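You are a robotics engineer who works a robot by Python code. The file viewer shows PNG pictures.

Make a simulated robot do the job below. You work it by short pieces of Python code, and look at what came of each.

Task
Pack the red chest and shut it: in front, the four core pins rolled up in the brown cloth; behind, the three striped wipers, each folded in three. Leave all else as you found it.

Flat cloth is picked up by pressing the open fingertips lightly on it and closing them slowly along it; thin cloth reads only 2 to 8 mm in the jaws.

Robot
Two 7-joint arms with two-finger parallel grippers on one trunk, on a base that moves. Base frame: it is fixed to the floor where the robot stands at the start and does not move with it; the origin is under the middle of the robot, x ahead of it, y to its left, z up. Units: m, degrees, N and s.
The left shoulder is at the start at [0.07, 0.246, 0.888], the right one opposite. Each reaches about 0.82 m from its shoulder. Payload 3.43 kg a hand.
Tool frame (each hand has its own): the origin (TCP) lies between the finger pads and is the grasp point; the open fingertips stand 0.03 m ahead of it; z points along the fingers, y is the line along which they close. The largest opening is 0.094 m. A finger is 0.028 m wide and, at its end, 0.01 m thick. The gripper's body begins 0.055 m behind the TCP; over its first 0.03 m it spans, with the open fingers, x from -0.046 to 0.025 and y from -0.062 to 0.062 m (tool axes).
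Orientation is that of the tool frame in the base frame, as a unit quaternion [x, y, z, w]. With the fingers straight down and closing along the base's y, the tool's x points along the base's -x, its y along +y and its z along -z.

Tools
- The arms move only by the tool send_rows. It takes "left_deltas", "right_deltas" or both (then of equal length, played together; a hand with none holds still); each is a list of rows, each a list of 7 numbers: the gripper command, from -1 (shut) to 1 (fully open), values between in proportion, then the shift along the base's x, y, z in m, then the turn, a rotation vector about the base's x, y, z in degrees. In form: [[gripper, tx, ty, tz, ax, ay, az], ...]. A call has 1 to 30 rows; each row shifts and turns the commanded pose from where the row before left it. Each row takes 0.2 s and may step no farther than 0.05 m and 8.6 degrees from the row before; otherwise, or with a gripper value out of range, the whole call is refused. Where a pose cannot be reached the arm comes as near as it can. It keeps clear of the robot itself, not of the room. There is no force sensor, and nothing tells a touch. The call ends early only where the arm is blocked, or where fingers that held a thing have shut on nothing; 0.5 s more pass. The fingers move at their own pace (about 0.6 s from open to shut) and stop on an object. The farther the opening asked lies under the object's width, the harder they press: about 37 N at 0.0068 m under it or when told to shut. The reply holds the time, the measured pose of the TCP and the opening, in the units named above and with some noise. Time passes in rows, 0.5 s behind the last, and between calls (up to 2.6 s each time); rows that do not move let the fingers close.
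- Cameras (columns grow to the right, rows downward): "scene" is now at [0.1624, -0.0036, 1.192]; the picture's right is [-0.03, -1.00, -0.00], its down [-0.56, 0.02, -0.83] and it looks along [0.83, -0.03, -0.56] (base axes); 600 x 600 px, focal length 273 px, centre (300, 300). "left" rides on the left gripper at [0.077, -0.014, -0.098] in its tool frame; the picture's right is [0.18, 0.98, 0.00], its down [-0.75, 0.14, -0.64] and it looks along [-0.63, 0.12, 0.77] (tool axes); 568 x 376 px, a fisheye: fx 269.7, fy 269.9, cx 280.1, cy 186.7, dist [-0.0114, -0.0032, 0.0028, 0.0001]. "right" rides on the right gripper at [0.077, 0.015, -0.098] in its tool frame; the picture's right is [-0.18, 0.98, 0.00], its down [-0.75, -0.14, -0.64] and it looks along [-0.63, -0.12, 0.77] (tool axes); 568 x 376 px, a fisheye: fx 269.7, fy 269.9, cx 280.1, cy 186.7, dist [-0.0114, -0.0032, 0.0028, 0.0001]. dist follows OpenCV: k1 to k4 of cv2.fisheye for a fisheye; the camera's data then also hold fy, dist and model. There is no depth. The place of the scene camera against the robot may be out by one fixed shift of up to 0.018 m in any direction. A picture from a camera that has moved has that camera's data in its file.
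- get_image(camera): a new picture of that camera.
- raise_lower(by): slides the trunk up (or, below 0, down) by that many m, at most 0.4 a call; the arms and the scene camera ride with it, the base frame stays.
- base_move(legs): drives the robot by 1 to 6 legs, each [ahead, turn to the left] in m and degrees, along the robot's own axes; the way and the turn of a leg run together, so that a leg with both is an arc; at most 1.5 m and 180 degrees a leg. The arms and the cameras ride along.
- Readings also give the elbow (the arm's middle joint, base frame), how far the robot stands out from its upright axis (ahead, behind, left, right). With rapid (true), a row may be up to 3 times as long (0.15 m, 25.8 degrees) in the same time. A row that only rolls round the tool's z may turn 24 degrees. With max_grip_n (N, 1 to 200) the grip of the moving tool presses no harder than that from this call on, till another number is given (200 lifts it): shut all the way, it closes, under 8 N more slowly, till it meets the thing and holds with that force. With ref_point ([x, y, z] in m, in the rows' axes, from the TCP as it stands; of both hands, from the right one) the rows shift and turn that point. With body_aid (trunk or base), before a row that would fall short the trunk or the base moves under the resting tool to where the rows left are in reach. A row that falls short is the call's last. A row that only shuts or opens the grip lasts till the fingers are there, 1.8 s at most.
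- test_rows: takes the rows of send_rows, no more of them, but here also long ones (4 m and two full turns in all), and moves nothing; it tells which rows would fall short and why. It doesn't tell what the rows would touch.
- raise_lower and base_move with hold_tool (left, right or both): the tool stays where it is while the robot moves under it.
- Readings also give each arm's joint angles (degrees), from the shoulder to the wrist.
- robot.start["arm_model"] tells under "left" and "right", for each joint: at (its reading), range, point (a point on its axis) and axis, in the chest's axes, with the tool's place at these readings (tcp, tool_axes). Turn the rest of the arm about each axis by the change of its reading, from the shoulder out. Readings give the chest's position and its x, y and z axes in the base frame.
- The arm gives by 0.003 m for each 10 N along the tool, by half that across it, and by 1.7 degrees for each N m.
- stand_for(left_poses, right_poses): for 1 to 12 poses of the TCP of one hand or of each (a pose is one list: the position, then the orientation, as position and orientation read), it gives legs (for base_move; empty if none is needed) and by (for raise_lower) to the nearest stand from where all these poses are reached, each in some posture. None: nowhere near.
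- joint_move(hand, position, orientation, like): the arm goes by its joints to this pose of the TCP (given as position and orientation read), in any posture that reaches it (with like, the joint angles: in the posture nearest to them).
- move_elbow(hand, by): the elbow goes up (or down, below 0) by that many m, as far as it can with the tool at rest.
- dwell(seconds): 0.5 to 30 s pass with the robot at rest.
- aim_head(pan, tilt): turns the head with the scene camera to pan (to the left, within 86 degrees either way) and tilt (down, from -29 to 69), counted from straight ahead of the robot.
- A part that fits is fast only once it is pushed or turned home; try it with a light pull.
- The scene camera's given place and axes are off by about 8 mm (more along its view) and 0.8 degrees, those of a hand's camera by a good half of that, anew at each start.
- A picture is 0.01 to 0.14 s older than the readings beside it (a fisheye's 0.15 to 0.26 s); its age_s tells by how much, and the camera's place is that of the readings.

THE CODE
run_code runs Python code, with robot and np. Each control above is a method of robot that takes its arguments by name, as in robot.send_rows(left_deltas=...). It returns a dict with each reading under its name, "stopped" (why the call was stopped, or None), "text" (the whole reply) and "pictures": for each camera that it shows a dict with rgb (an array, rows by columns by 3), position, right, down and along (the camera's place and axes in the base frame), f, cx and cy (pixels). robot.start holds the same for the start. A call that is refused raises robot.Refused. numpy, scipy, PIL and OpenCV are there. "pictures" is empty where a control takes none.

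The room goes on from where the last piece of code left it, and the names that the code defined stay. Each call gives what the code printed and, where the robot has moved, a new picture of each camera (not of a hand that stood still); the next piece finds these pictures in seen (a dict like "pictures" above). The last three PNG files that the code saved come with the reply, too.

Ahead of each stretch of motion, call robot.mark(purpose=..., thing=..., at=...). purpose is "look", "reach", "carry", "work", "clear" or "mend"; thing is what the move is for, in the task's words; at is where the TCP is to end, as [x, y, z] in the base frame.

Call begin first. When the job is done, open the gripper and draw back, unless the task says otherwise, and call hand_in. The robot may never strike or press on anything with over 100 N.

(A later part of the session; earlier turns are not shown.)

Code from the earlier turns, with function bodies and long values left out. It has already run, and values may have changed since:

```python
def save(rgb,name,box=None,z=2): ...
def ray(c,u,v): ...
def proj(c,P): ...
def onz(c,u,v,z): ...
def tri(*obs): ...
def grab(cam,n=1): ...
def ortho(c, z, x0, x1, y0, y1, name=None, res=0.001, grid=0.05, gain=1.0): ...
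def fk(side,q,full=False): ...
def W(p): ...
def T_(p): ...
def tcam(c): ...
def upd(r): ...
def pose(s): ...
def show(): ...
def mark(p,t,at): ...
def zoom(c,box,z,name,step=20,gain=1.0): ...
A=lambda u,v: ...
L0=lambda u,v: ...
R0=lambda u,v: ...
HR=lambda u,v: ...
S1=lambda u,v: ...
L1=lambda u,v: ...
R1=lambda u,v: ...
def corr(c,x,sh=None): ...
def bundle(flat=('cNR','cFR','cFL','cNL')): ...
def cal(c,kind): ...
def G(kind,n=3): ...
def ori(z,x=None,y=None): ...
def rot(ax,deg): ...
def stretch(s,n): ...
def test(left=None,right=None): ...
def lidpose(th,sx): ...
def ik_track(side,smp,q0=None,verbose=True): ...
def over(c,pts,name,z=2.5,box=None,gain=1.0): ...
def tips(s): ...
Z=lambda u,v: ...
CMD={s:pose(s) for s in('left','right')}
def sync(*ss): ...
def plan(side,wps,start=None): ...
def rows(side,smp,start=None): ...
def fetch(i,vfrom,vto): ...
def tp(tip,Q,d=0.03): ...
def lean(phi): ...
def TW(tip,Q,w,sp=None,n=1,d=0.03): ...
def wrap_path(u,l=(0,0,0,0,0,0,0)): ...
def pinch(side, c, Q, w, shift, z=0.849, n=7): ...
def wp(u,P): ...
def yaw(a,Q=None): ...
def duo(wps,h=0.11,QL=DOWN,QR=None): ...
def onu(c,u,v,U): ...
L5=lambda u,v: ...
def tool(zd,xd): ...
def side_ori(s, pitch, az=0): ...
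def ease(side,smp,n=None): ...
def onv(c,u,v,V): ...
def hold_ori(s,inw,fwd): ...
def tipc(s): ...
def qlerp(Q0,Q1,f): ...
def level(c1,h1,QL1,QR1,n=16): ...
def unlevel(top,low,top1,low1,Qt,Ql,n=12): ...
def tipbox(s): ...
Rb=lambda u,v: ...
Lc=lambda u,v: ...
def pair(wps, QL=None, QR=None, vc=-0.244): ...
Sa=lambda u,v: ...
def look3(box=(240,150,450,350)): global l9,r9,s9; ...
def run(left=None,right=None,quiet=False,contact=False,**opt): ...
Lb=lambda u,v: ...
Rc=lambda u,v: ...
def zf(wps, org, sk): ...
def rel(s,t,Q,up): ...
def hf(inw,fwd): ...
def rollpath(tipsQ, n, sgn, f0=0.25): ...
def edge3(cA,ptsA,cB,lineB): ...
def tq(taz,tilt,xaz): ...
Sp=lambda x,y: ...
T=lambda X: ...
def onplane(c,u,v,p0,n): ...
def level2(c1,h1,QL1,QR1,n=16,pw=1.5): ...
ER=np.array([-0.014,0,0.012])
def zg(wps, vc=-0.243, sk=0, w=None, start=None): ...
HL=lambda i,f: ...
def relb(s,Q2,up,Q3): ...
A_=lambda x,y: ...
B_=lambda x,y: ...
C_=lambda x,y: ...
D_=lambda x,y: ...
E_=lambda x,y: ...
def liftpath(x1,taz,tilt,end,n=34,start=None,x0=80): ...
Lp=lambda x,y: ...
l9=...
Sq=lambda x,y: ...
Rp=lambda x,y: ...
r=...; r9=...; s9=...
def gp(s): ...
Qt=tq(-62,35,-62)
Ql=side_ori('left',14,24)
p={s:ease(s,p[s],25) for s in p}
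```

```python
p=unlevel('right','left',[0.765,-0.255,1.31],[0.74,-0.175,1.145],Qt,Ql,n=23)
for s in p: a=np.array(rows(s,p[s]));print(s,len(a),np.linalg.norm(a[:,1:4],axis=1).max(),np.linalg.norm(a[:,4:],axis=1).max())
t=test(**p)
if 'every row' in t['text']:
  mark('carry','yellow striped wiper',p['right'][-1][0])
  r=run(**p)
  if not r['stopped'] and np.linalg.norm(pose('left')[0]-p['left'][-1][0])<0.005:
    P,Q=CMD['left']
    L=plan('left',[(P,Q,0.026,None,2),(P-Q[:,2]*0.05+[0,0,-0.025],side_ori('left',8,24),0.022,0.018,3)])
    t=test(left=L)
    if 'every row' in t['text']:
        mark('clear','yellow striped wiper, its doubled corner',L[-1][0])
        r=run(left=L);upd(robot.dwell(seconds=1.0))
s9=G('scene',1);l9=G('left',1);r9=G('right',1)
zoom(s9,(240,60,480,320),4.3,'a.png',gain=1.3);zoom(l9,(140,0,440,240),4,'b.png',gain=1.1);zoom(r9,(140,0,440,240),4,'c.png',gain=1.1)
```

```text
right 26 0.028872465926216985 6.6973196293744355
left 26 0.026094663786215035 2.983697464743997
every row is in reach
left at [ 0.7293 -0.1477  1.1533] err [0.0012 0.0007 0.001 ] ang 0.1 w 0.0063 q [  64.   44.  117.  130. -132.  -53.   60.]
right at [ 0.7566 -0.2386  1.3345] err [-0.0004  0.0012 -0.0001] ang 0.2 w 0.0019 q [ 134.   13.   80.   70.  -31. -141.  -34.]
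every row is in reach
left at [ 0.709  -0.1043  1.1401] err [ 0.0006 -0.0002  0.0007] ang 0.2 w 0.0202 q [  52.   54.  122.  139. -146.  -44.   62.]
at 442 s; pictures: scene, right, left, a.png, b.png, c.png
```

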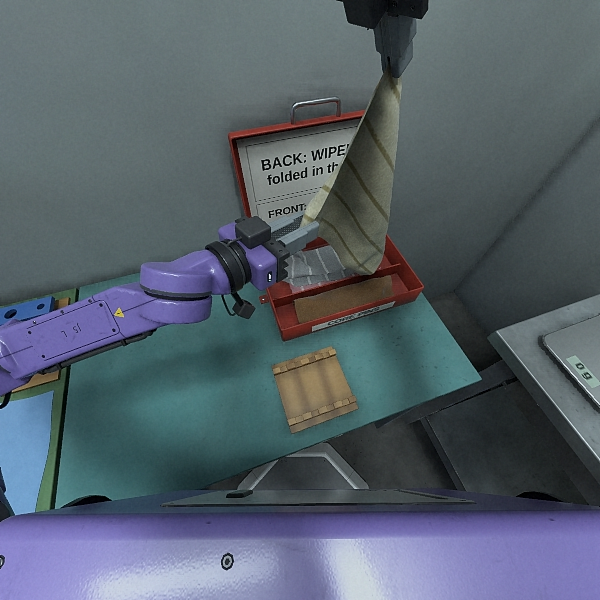

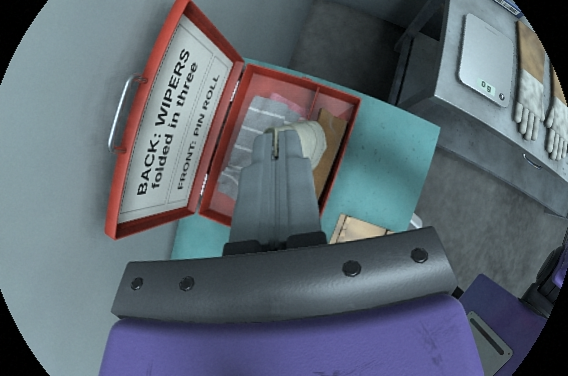

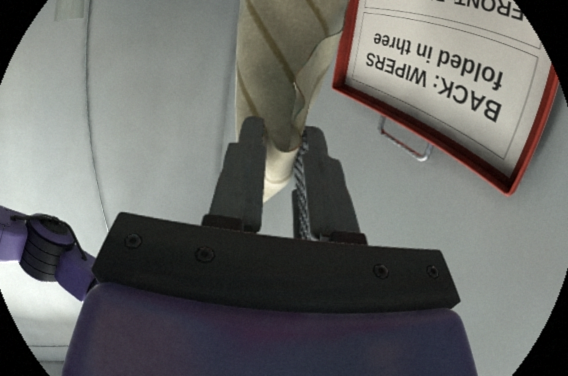

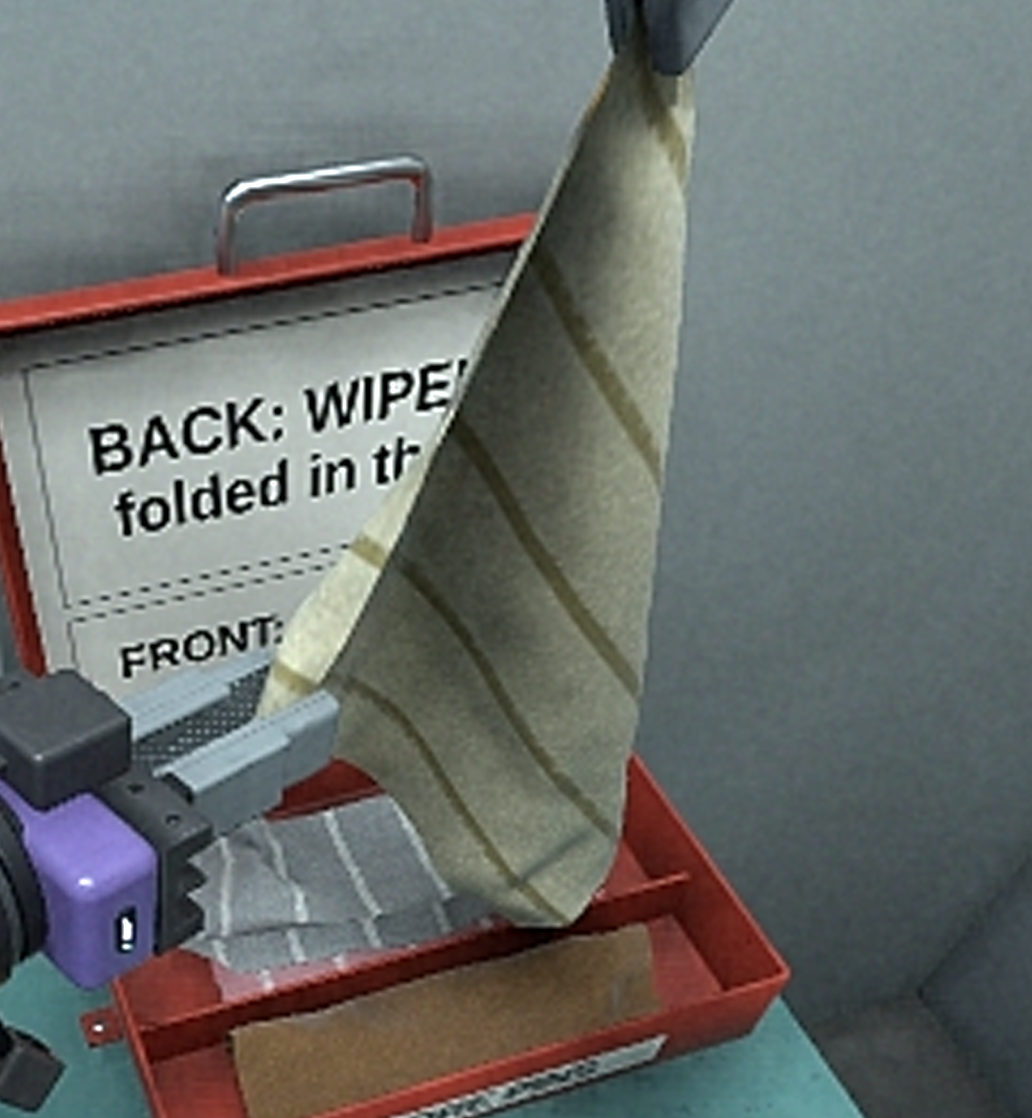

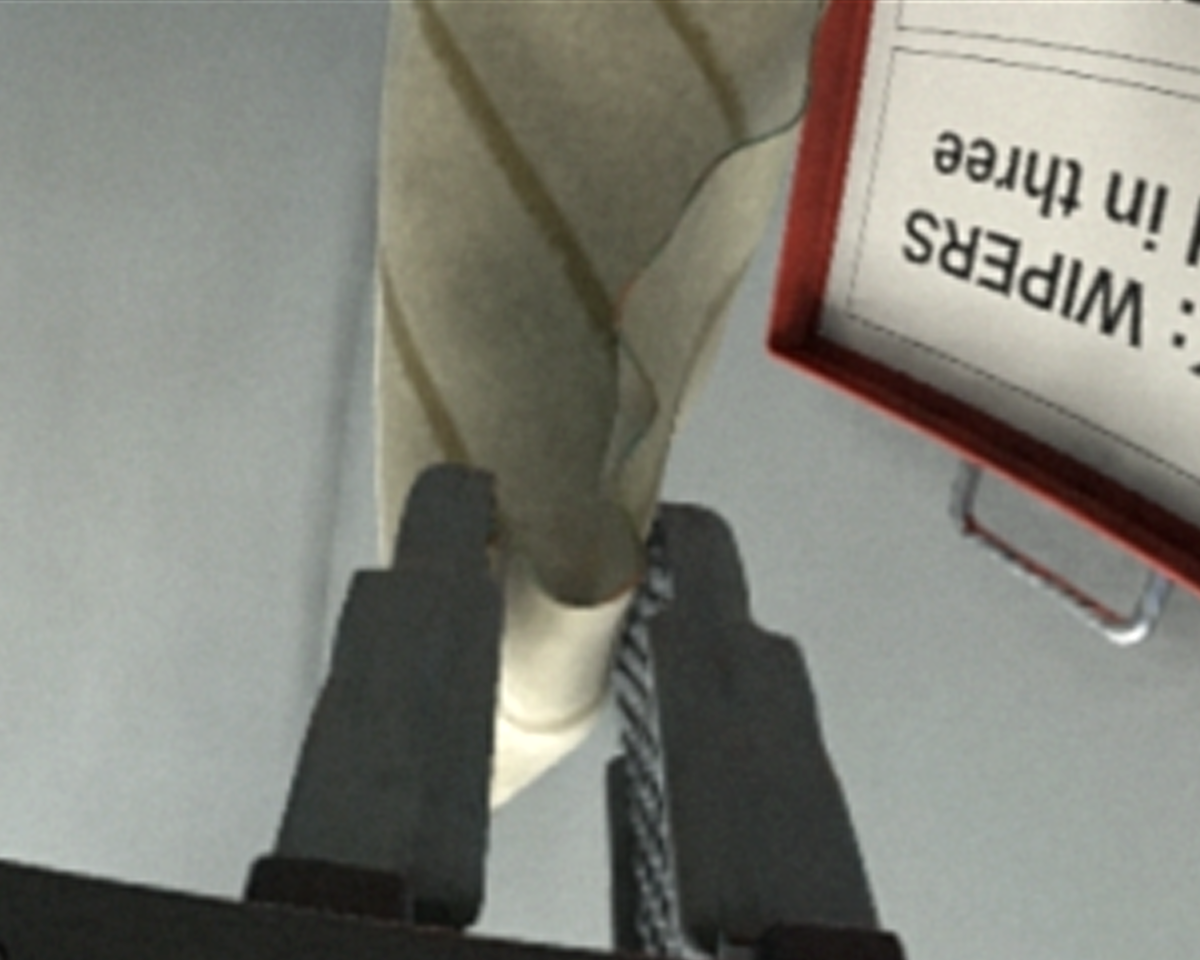

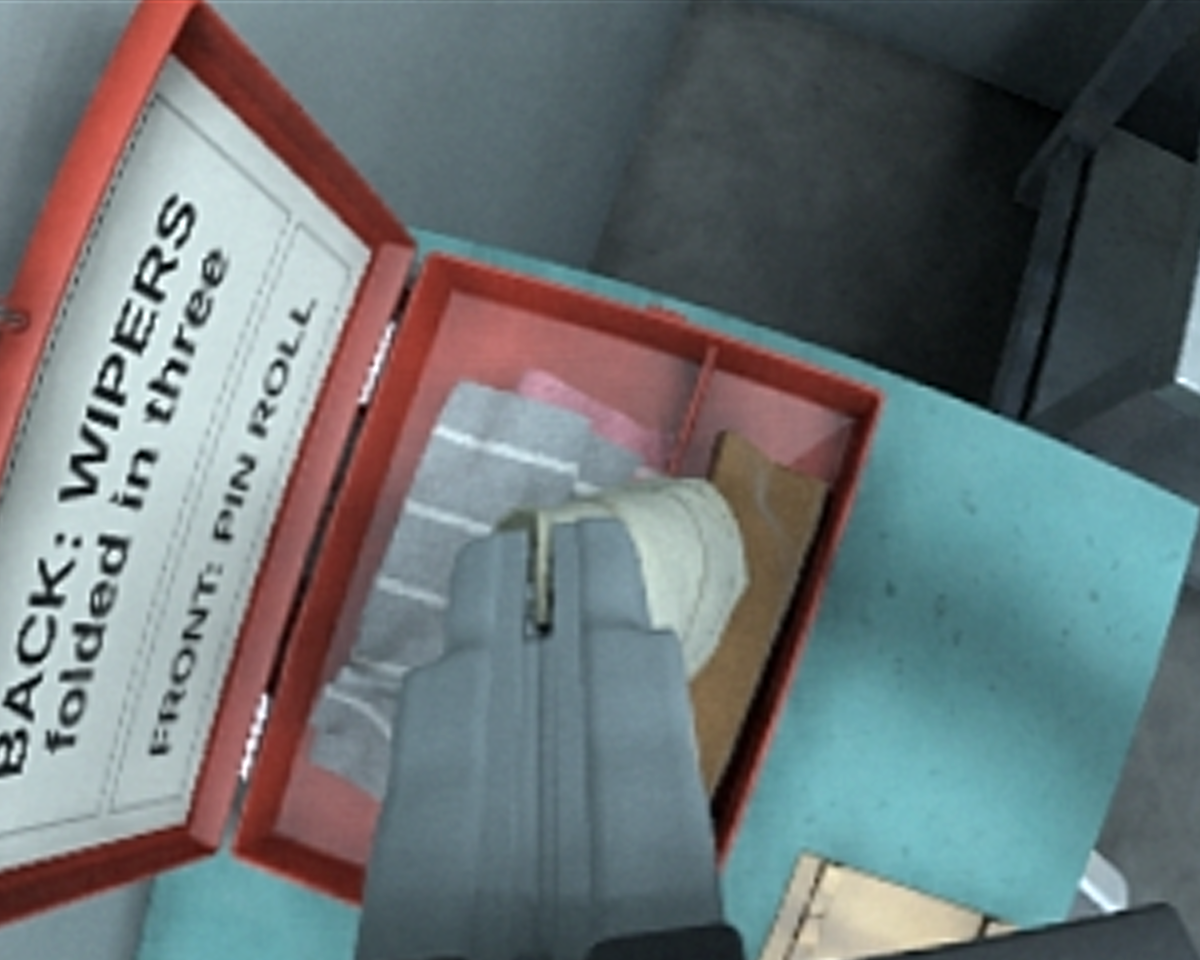

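```python
s9=G('scene',4);l9=G('left',3)
zoom(s9,(280,160,360,255),11,'a.png',gain=1.4);zoom(l9,(245,60,330,210),7.5,'b.png',gain=1.3)
```

```text
at 443 s; pictures: a.png, b.png
```

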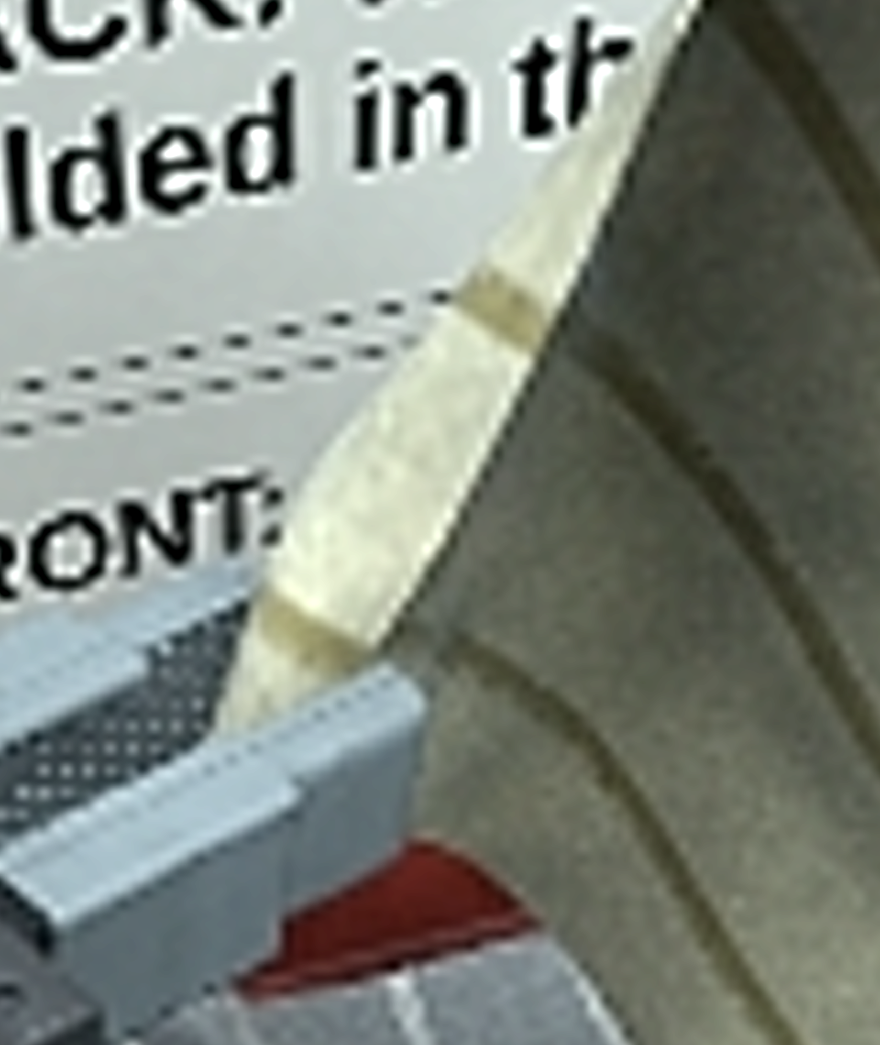

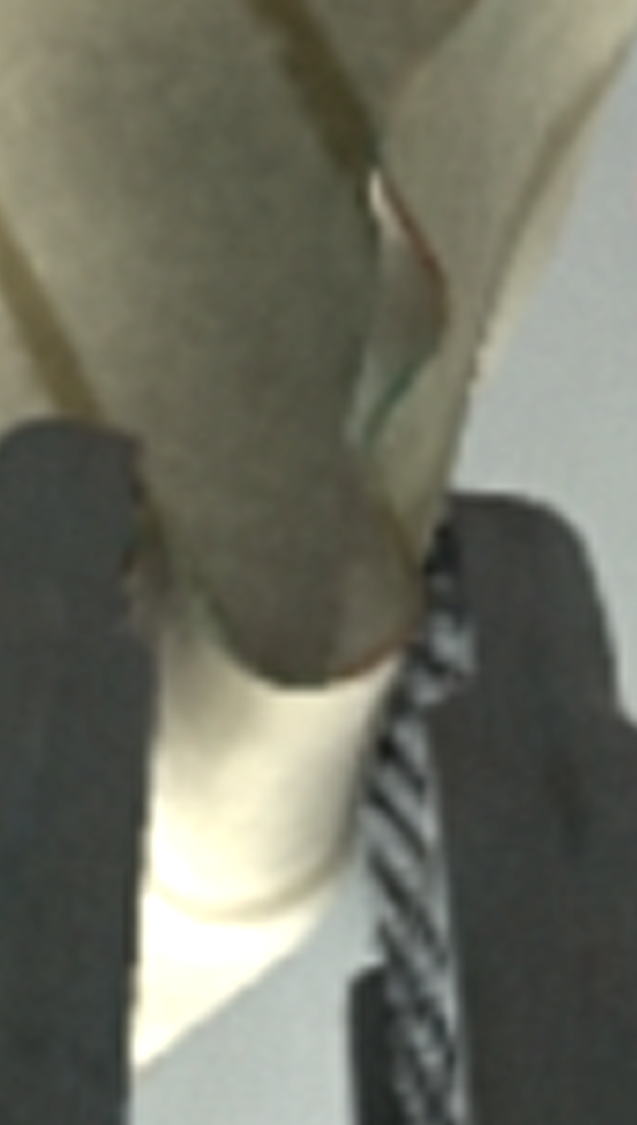

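```python
Qt2=tq(-80,30,-87);t0=tipc('right');t1=np.array([0.765,-0.28,1.305])
Rr=plan('right',[TW([0.772,-0.28,1.308],qlerp(CMD['right'][1],Qt2,0.25),None,0.012,3),TW(t1,Qt2,None,0.02,6)])
Ql2=side_ori('left',8,75)
L=plan('left',[TW([0.708,-0.115,1.128],qlerp(CMD['left'][1],Ql2,0.3),0.024,0.02,3),TW([0.695,-0.145,1.118],Ql2,0.026,0.02,6)])
L,Rr=ease('left',L,12),ease('right',Rr,12)
t=test(left=L,right=Rr)
if 'every row' in t['text']:
    mark('reach','yellow striped wiper, its free corner',L[-1][0])
    r=run(left=L,right=Rr);upd(robot.dwell(seconds=1.5))
s9=G('scene',1);l9=G('left',1);r9=G('right',1)
zoom(s9,(240,60,480,320),4.3,'a.png',gain=1.3);zoom(l9,(140,0,440,240),4,'b.png',gain=1.2)
```

```text
left hand would fall short: row 4, 5 (row 4: joint 4 at its end (1 is at the shoulder); short by 0.007 m and 4.0 degrees; another posture of the arm reaches the last pose; with body_aid the robot looks for a place from which the rows are in reach)
at 443 s; pictures: scene, a.png, b.png
```

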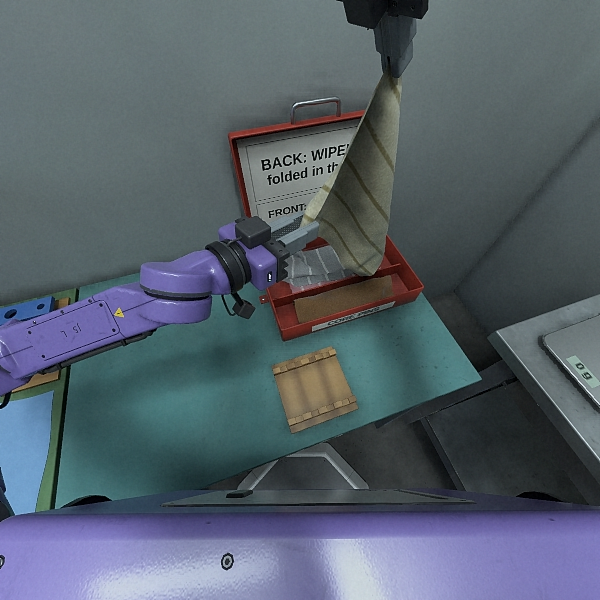

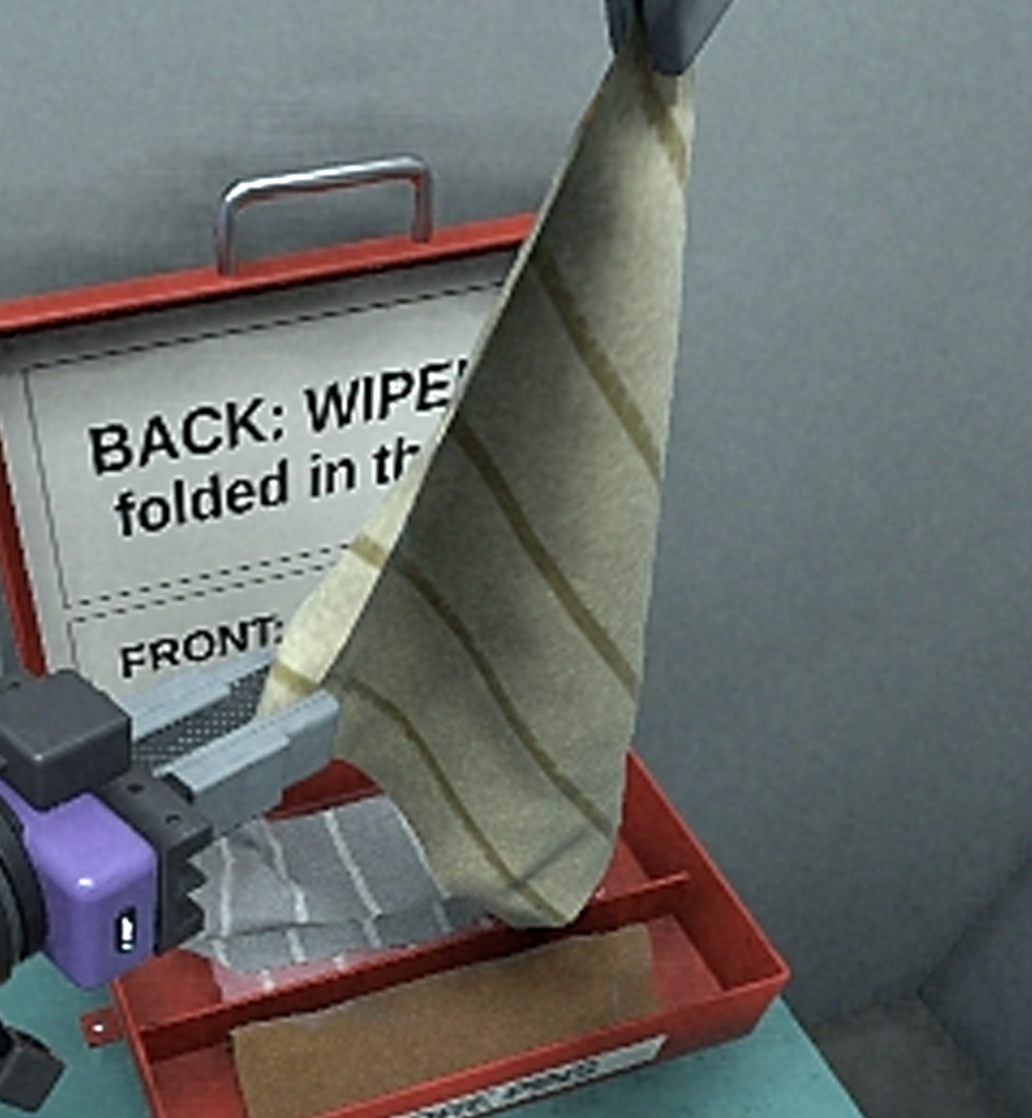

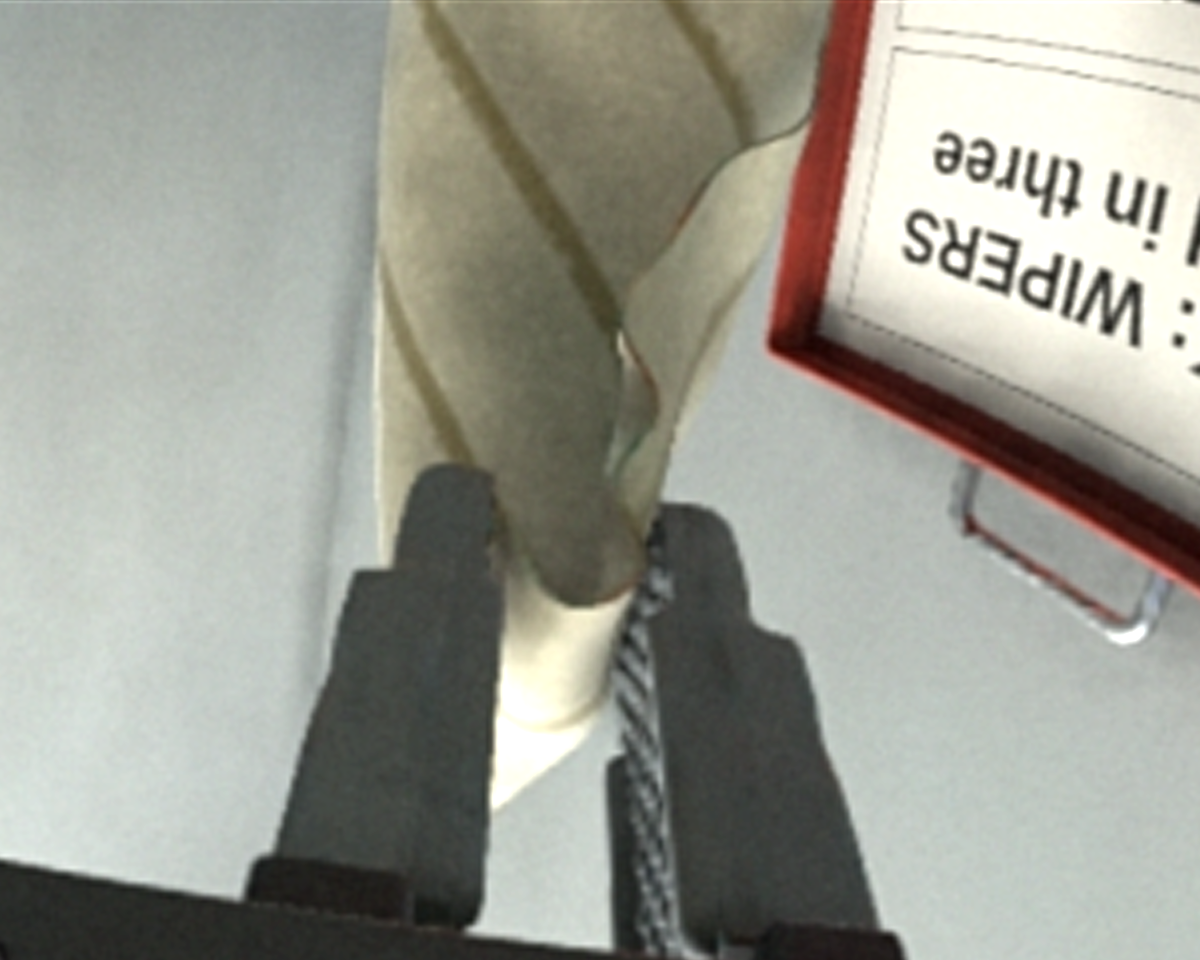

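```python
Rr=ease('right',plan('right',[TW([0.775,-0.285,1.31],CMD['right'][1],None,0.01,4)]),5)
L=plan('left',[(None,None,0.04,None,2),(None,None,0.04,None,3)])
t=test(left=L,right=Rr)
if 'every row' in t['text']:
    mark('clear','yellow striped wiper, its doubled corner',Rr[-1][0])
    r=run(left=L,right=Rr);upd(robot.dwell(seconds=1.5))
s9=G('scene',1);l9=G('left',1);r9=G('right',1)
zoom(s9,(240,60,480,320),4.3,'a.png',gain=1.3);zoom(l9,(140,0,440,240),4,'b.png',gain=1.2)
```

```text
every row is in reach
left at [ 0.7091 -0.1042  1.1399] err [ 0.0007 -0.0001  0.0005] ang 0.2 w 0.0403 q [  52.   54.  122.  139. -146.  -44.   62.]
right at [ 0.7663 -0.2688  1.3349] err [-0.0007  0.0011  0.0003] ang 0.2 w 0.0019 q [ 132.   15.   81.   68.  -35. -141.  -38.]
at 447 s; pictures: scene, right, left, a.png, b.png
```

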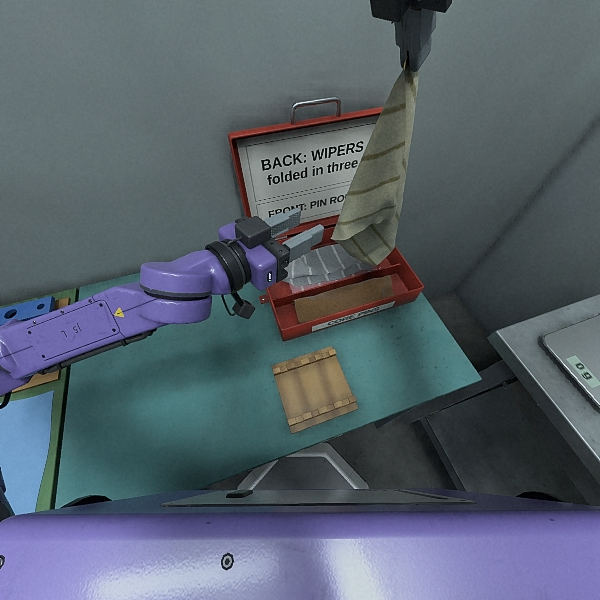

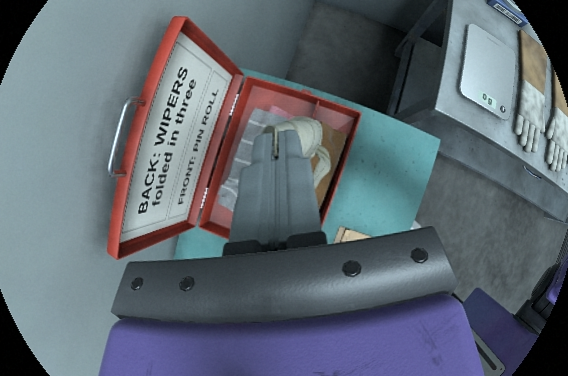

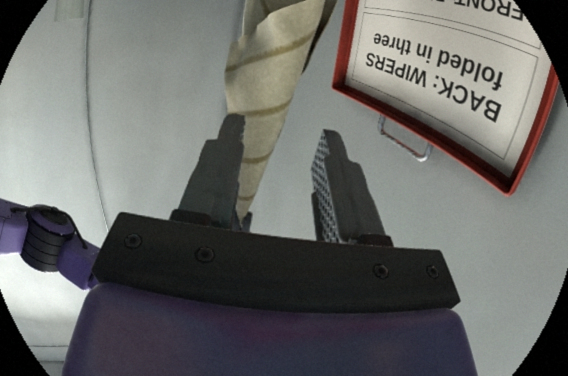

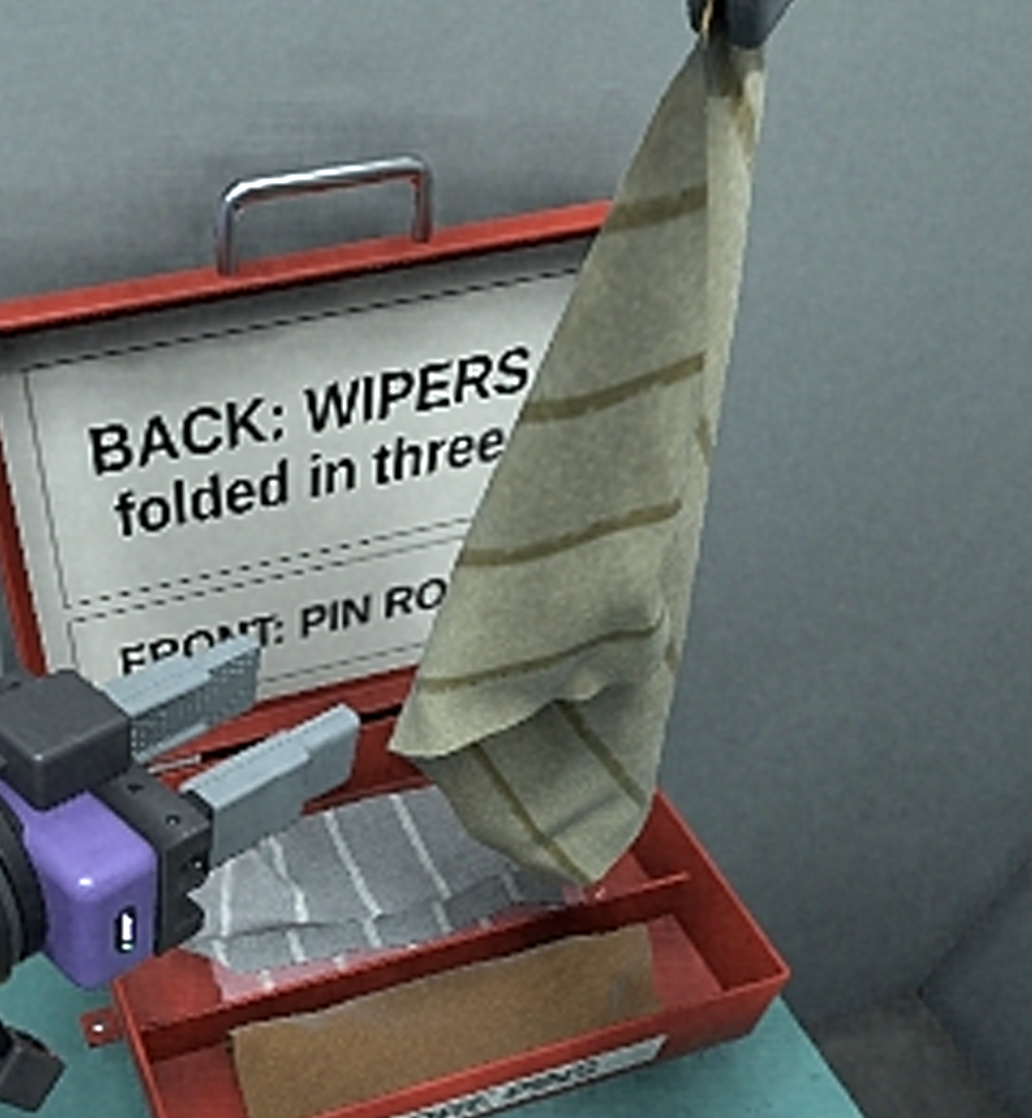

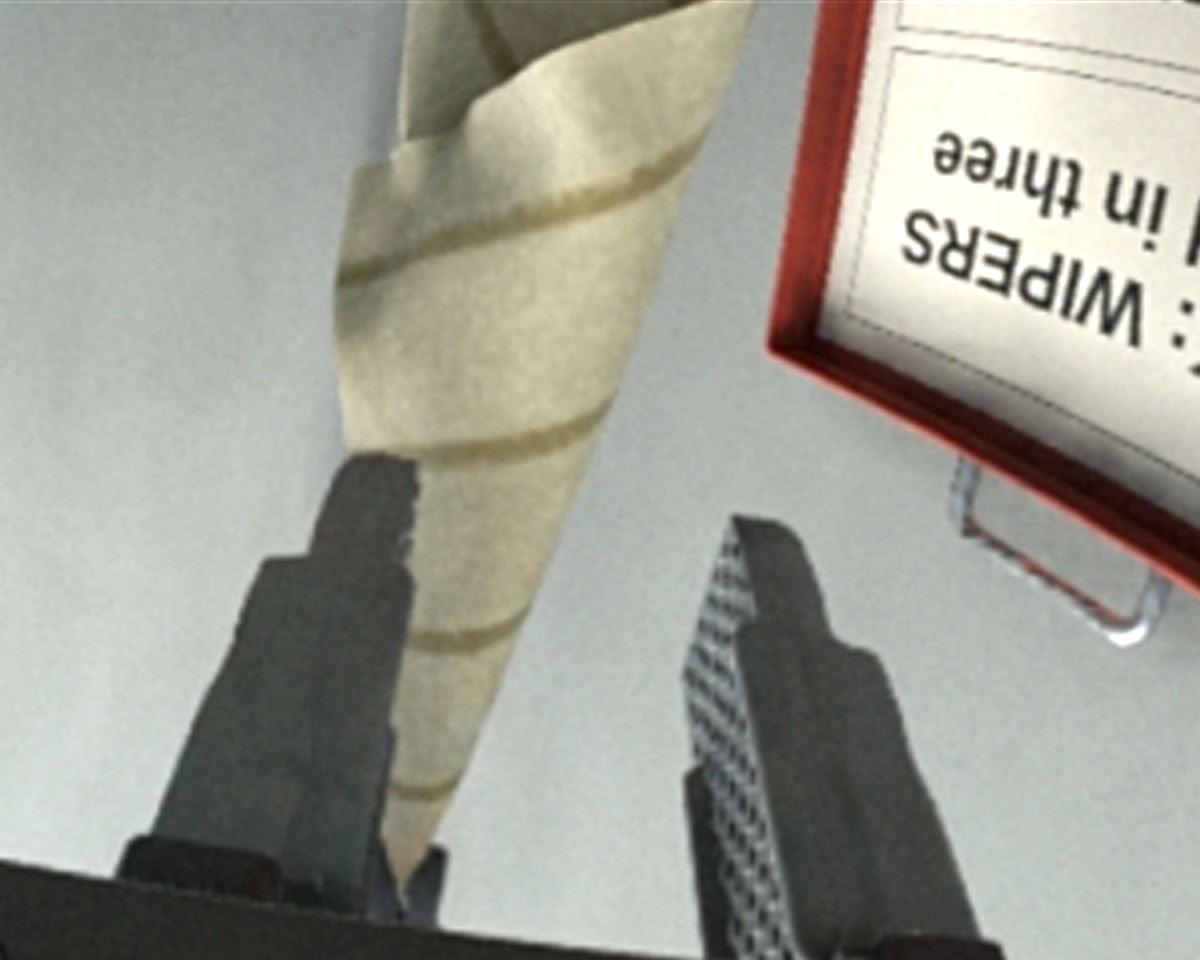

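```python
s9=G('scene',3);l9=G('left',2)
zoom(s9,(320,150,420,275),9,'a.png',gain=1.7);zoom(l9,(205,0,345,130),8,'b.png',gain=1.2)
```

```text
at 450 s; pictures: a.png, b.png
```

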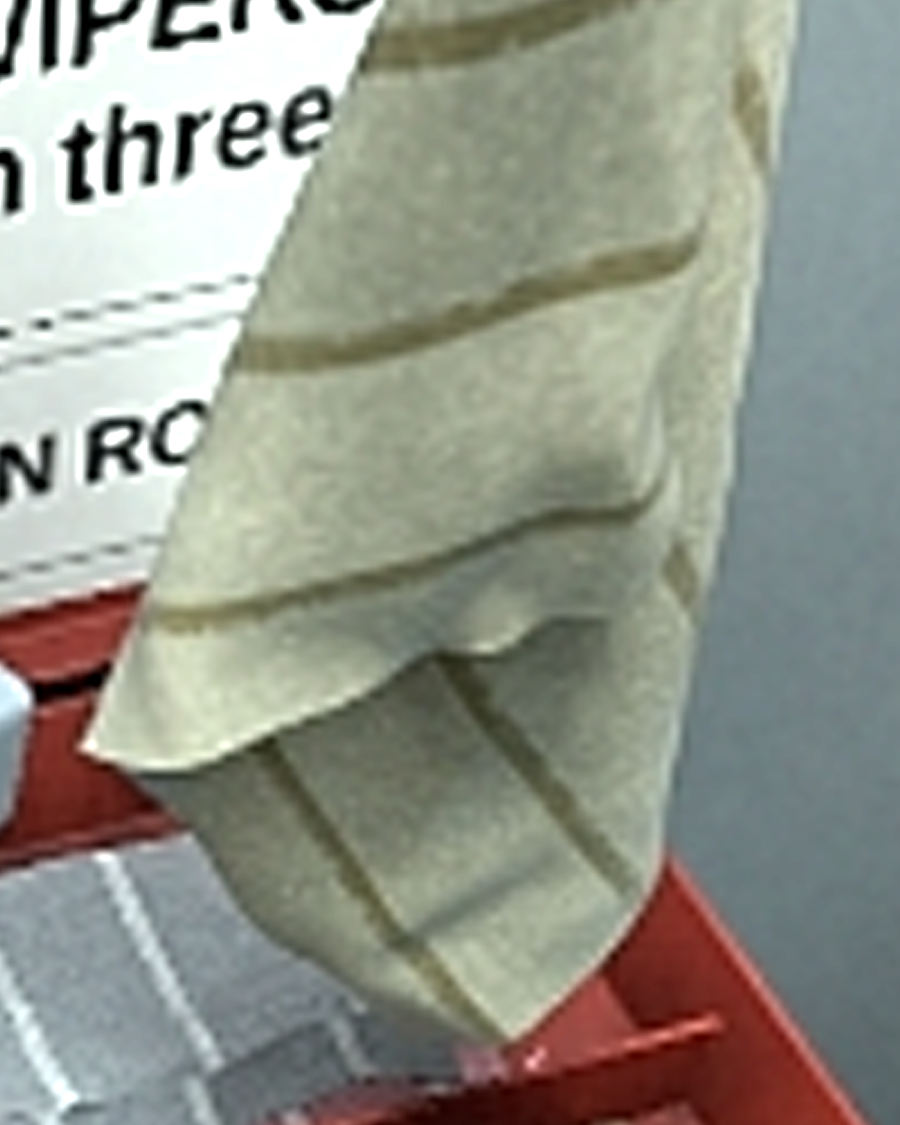

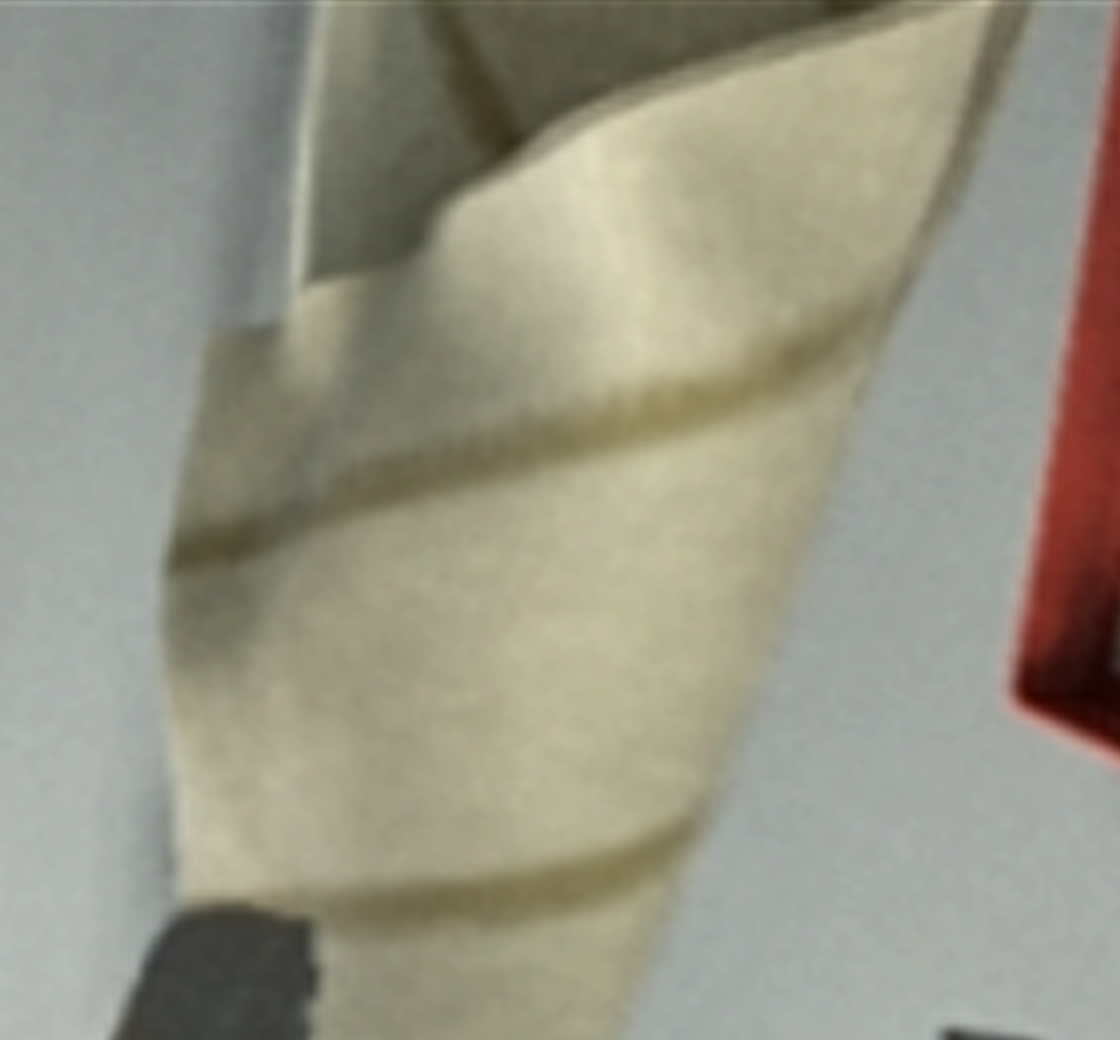

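```python
s9=G('scene',1);l9=G('left',1);r9=G('right',1)
zoom(s9,(320,150,420,275),9,'a.png',gain=1.7);zoom(l9,(205,0,345,130),8,'b.png',gain=1.2);zoom(r9,(240,100,360,210),9,'c.png',gain=1.1)
Sq=lambda x,y:(s9,320+x/9,150+y/9);Lp=lambda x,y:(l9,205+x/8,y/8)
print('long edge');_=edge3(Lp,[(208,332),(285,320),(305,292),(420,255),(445,208),(600,115),(800,45)],Sq,[(85,748),(170,772),(300,725),(440,655),(490,652),(550,622),(610,620),(660,590)])
print('st1');_=edge3(Lp,[(170,557),(300,515),(450,465),(650,410),(850,325)],Sq,[(160,620),(300,600),(420,568),(530,520),(630,512),(660,490)])
print('st2');_=edge3(Lp,[(185,900),(400,912),(600,875)],Sq,[(240,352),(350,352),(520,298),(690,252)])
```

```text
long edge
(208, 332) (array([ 0.7302, -0.2893,  1.0933]), 0.0006)
(285, 320) (array([ 0.7371, -0.2815,  1.09  ]), 0.0)
(305, 292) (array([ 0.7405, -0.2857,  1.0861]), 0.0)
(420, 255) (array([ 0.7456, -0.2605,  1.0792]), 0.0)
(445, 208) (array([ 0.7513, -0.27  ,  1.0727]), 0.0)
(600, 115) (array([ 0.7538, -0.2361,  1.06  ]), 0.0001)
(800, 45) (array([ 0.7608, -0.2086,  1.0503]), 0.0)
st1
(170, 557) (array([ 0.7279, -0.2833,  1.123 ]), 0.0006)
(300, 515) (array([ 0.7408, -0.274 ,  1.1146]), 0.0)
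(450, 465) (array([ 0.7472, -0.2436,  1.1031]), 0.0)
(650, 410) (array([ 0.7594, -0.2218,  1.0919]), 0.0001)
(850, 325) (array([ 0.7753, -0.2119,  1.0783]), 0.0)
st2
(185, 900) (array([ 0.7367, -0.285 ,  1.1712]), 0.0008)
(400, 912) (array([ 0.75  , -0.2429,  1.1578]), 0.0001)
(600, 875) (array([ 0.7659, -0.2242,  1.1462]), 0.0001)
at 451 s; pictures: a.png, b.png, c.png
```

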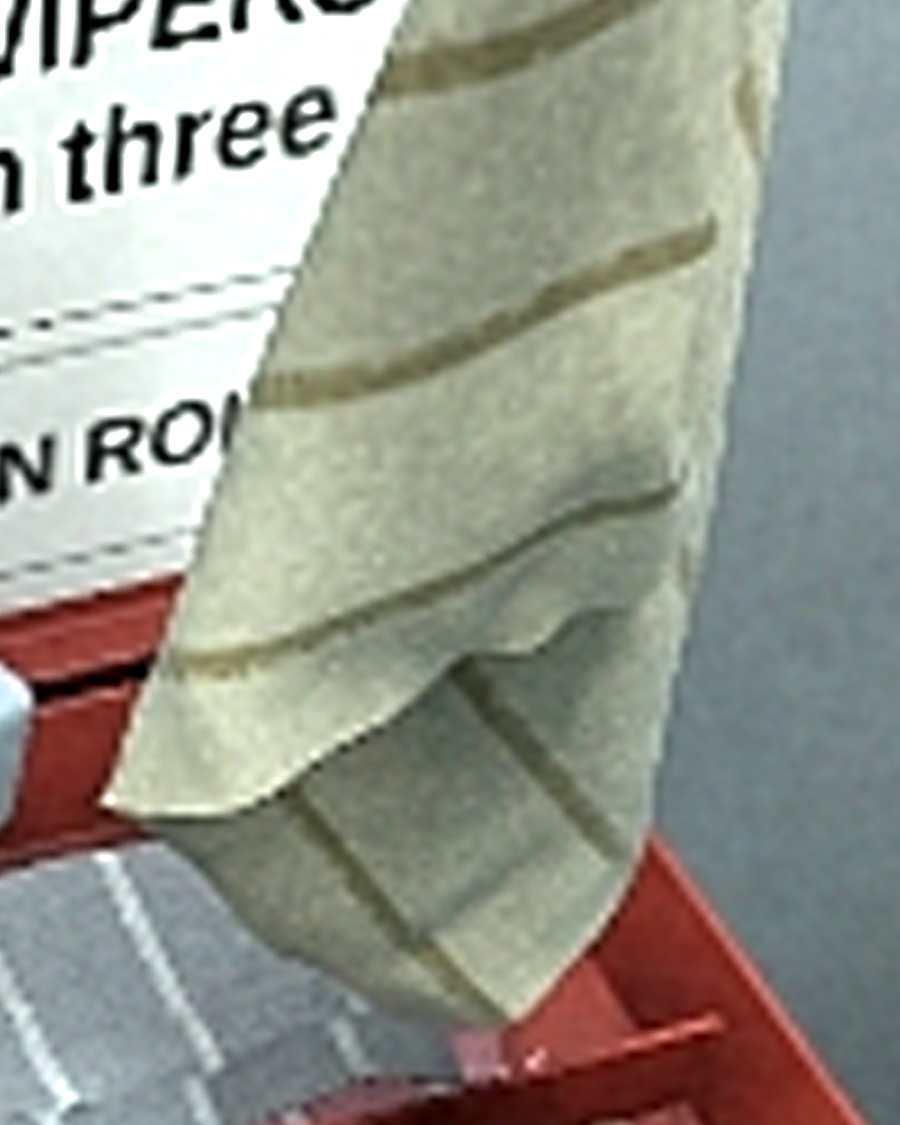

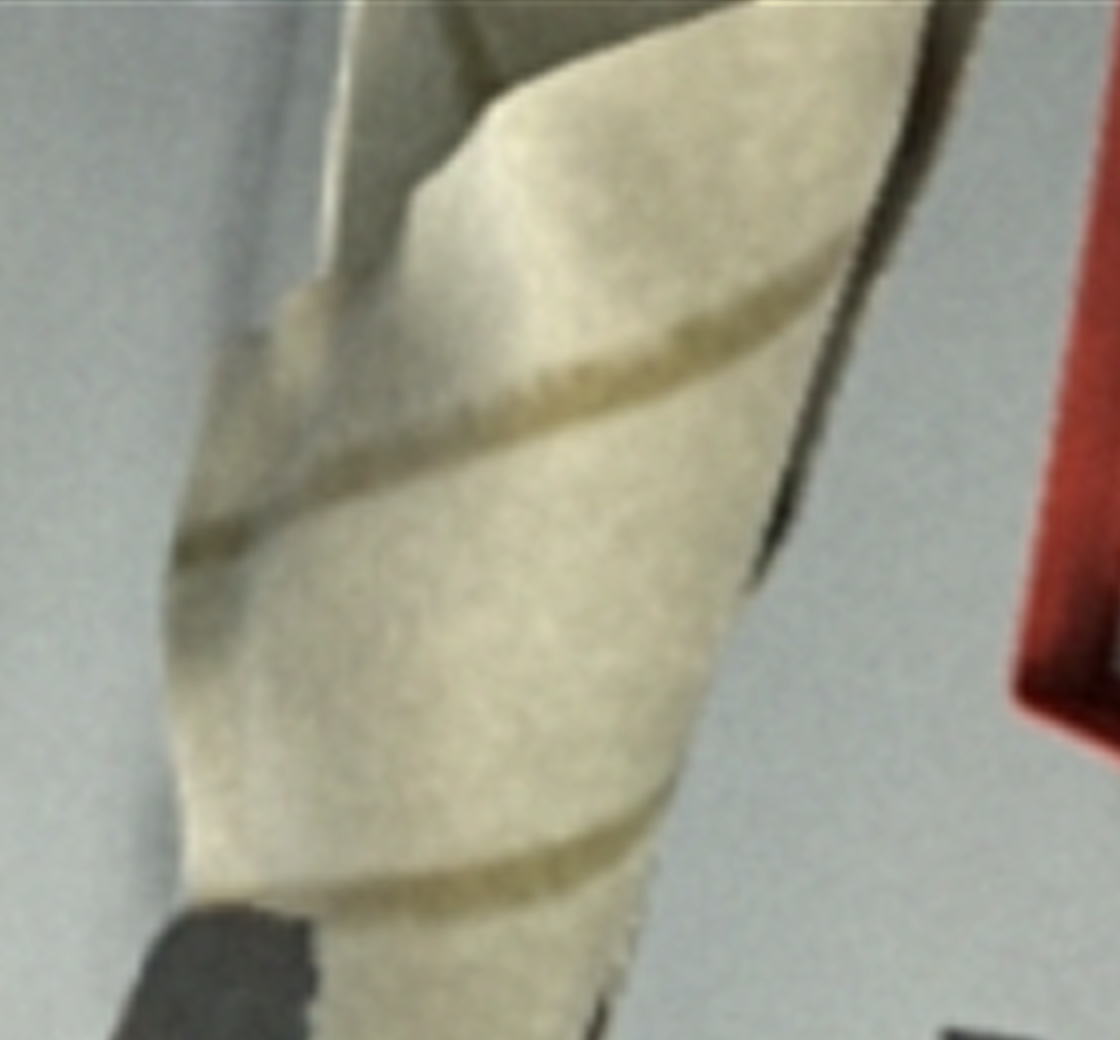

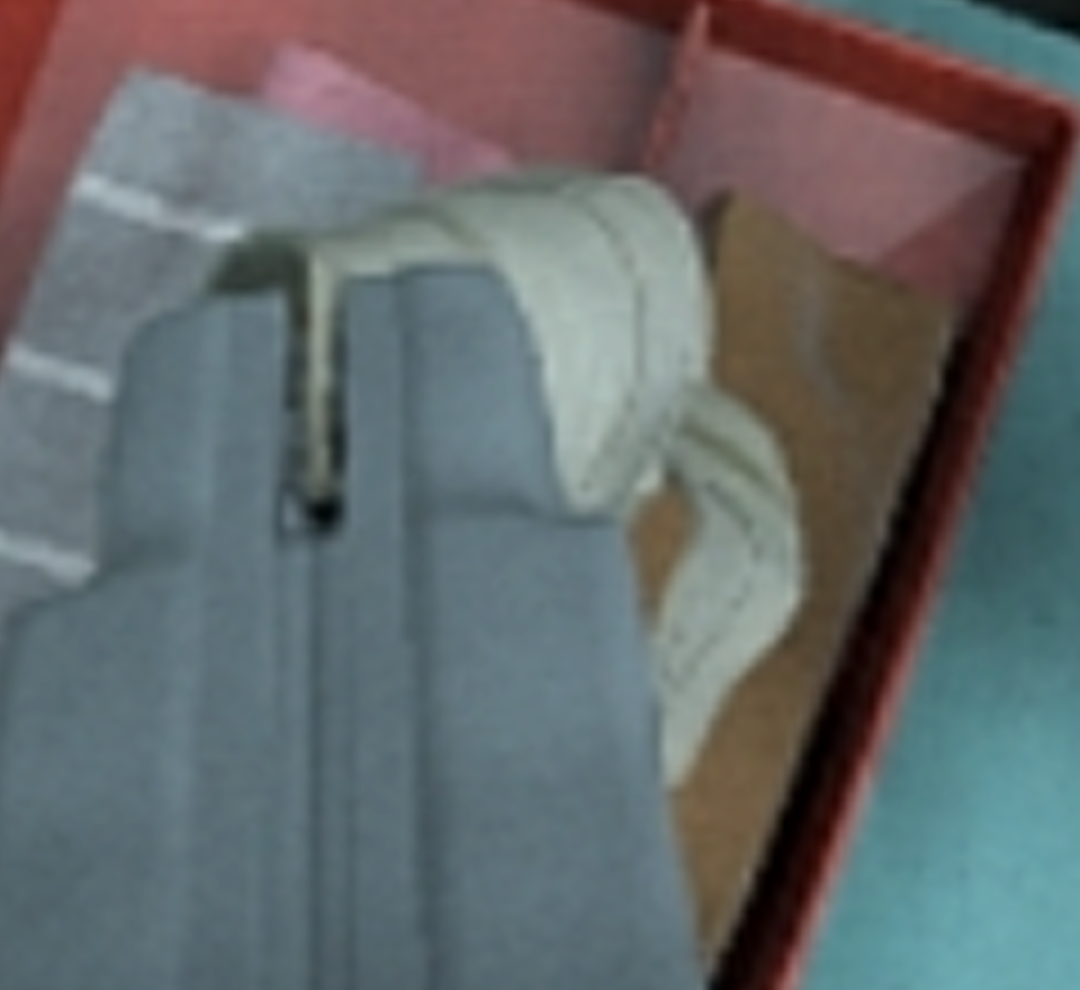

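```python
Qt2=tq(-62,82,-62)
Rr=ease('right',plan('right',[TW([0.778,-0.29,1.305],qlerp(CMD['right'][1],Qt2,f),None,0.02,1) for f in np.linspace(0,1,9)[1:]]),12)
L=ease('left',plan('left',[TW([0.728,-0.175,1.10],side_ori('left',4,28),0.022,0.02,6)]),12)
t=test(left=L,right=Rr)
if 'every row' in t['text']:
    mark('reach','yellow striped wiper, its free corner',L[-1][0])
    r=run(left=L,right=Rr);upd(robot.dwell(seconds=2))
s9=G('scene',1);l9=G('left',1);r9=G('right',1)
zoom(s9,(240,60,480,320),4.3,'a.png',gain=1.4);zoom(l9,(140,0,440,240),4,'b.png',gain=1.2)
```

```text
every row is in reach
left at [ 0.7154 -0.1484  1.103 ] err [0.0015 0.0001 0.0009] ang 0.1 w 0.0223 q [  38.   38.  124.  132. -164.  -46.   61.]
right at [ 0.7635 -0.2635  1.3096] err [-0.0006  0.0003  0.0004] ang 0.4 w 0.0019 q [ 137.   13.   65.   96.  -68. -139.  -21.]
at 456 s; pictures: scene, right, left, a.png, b.png
```

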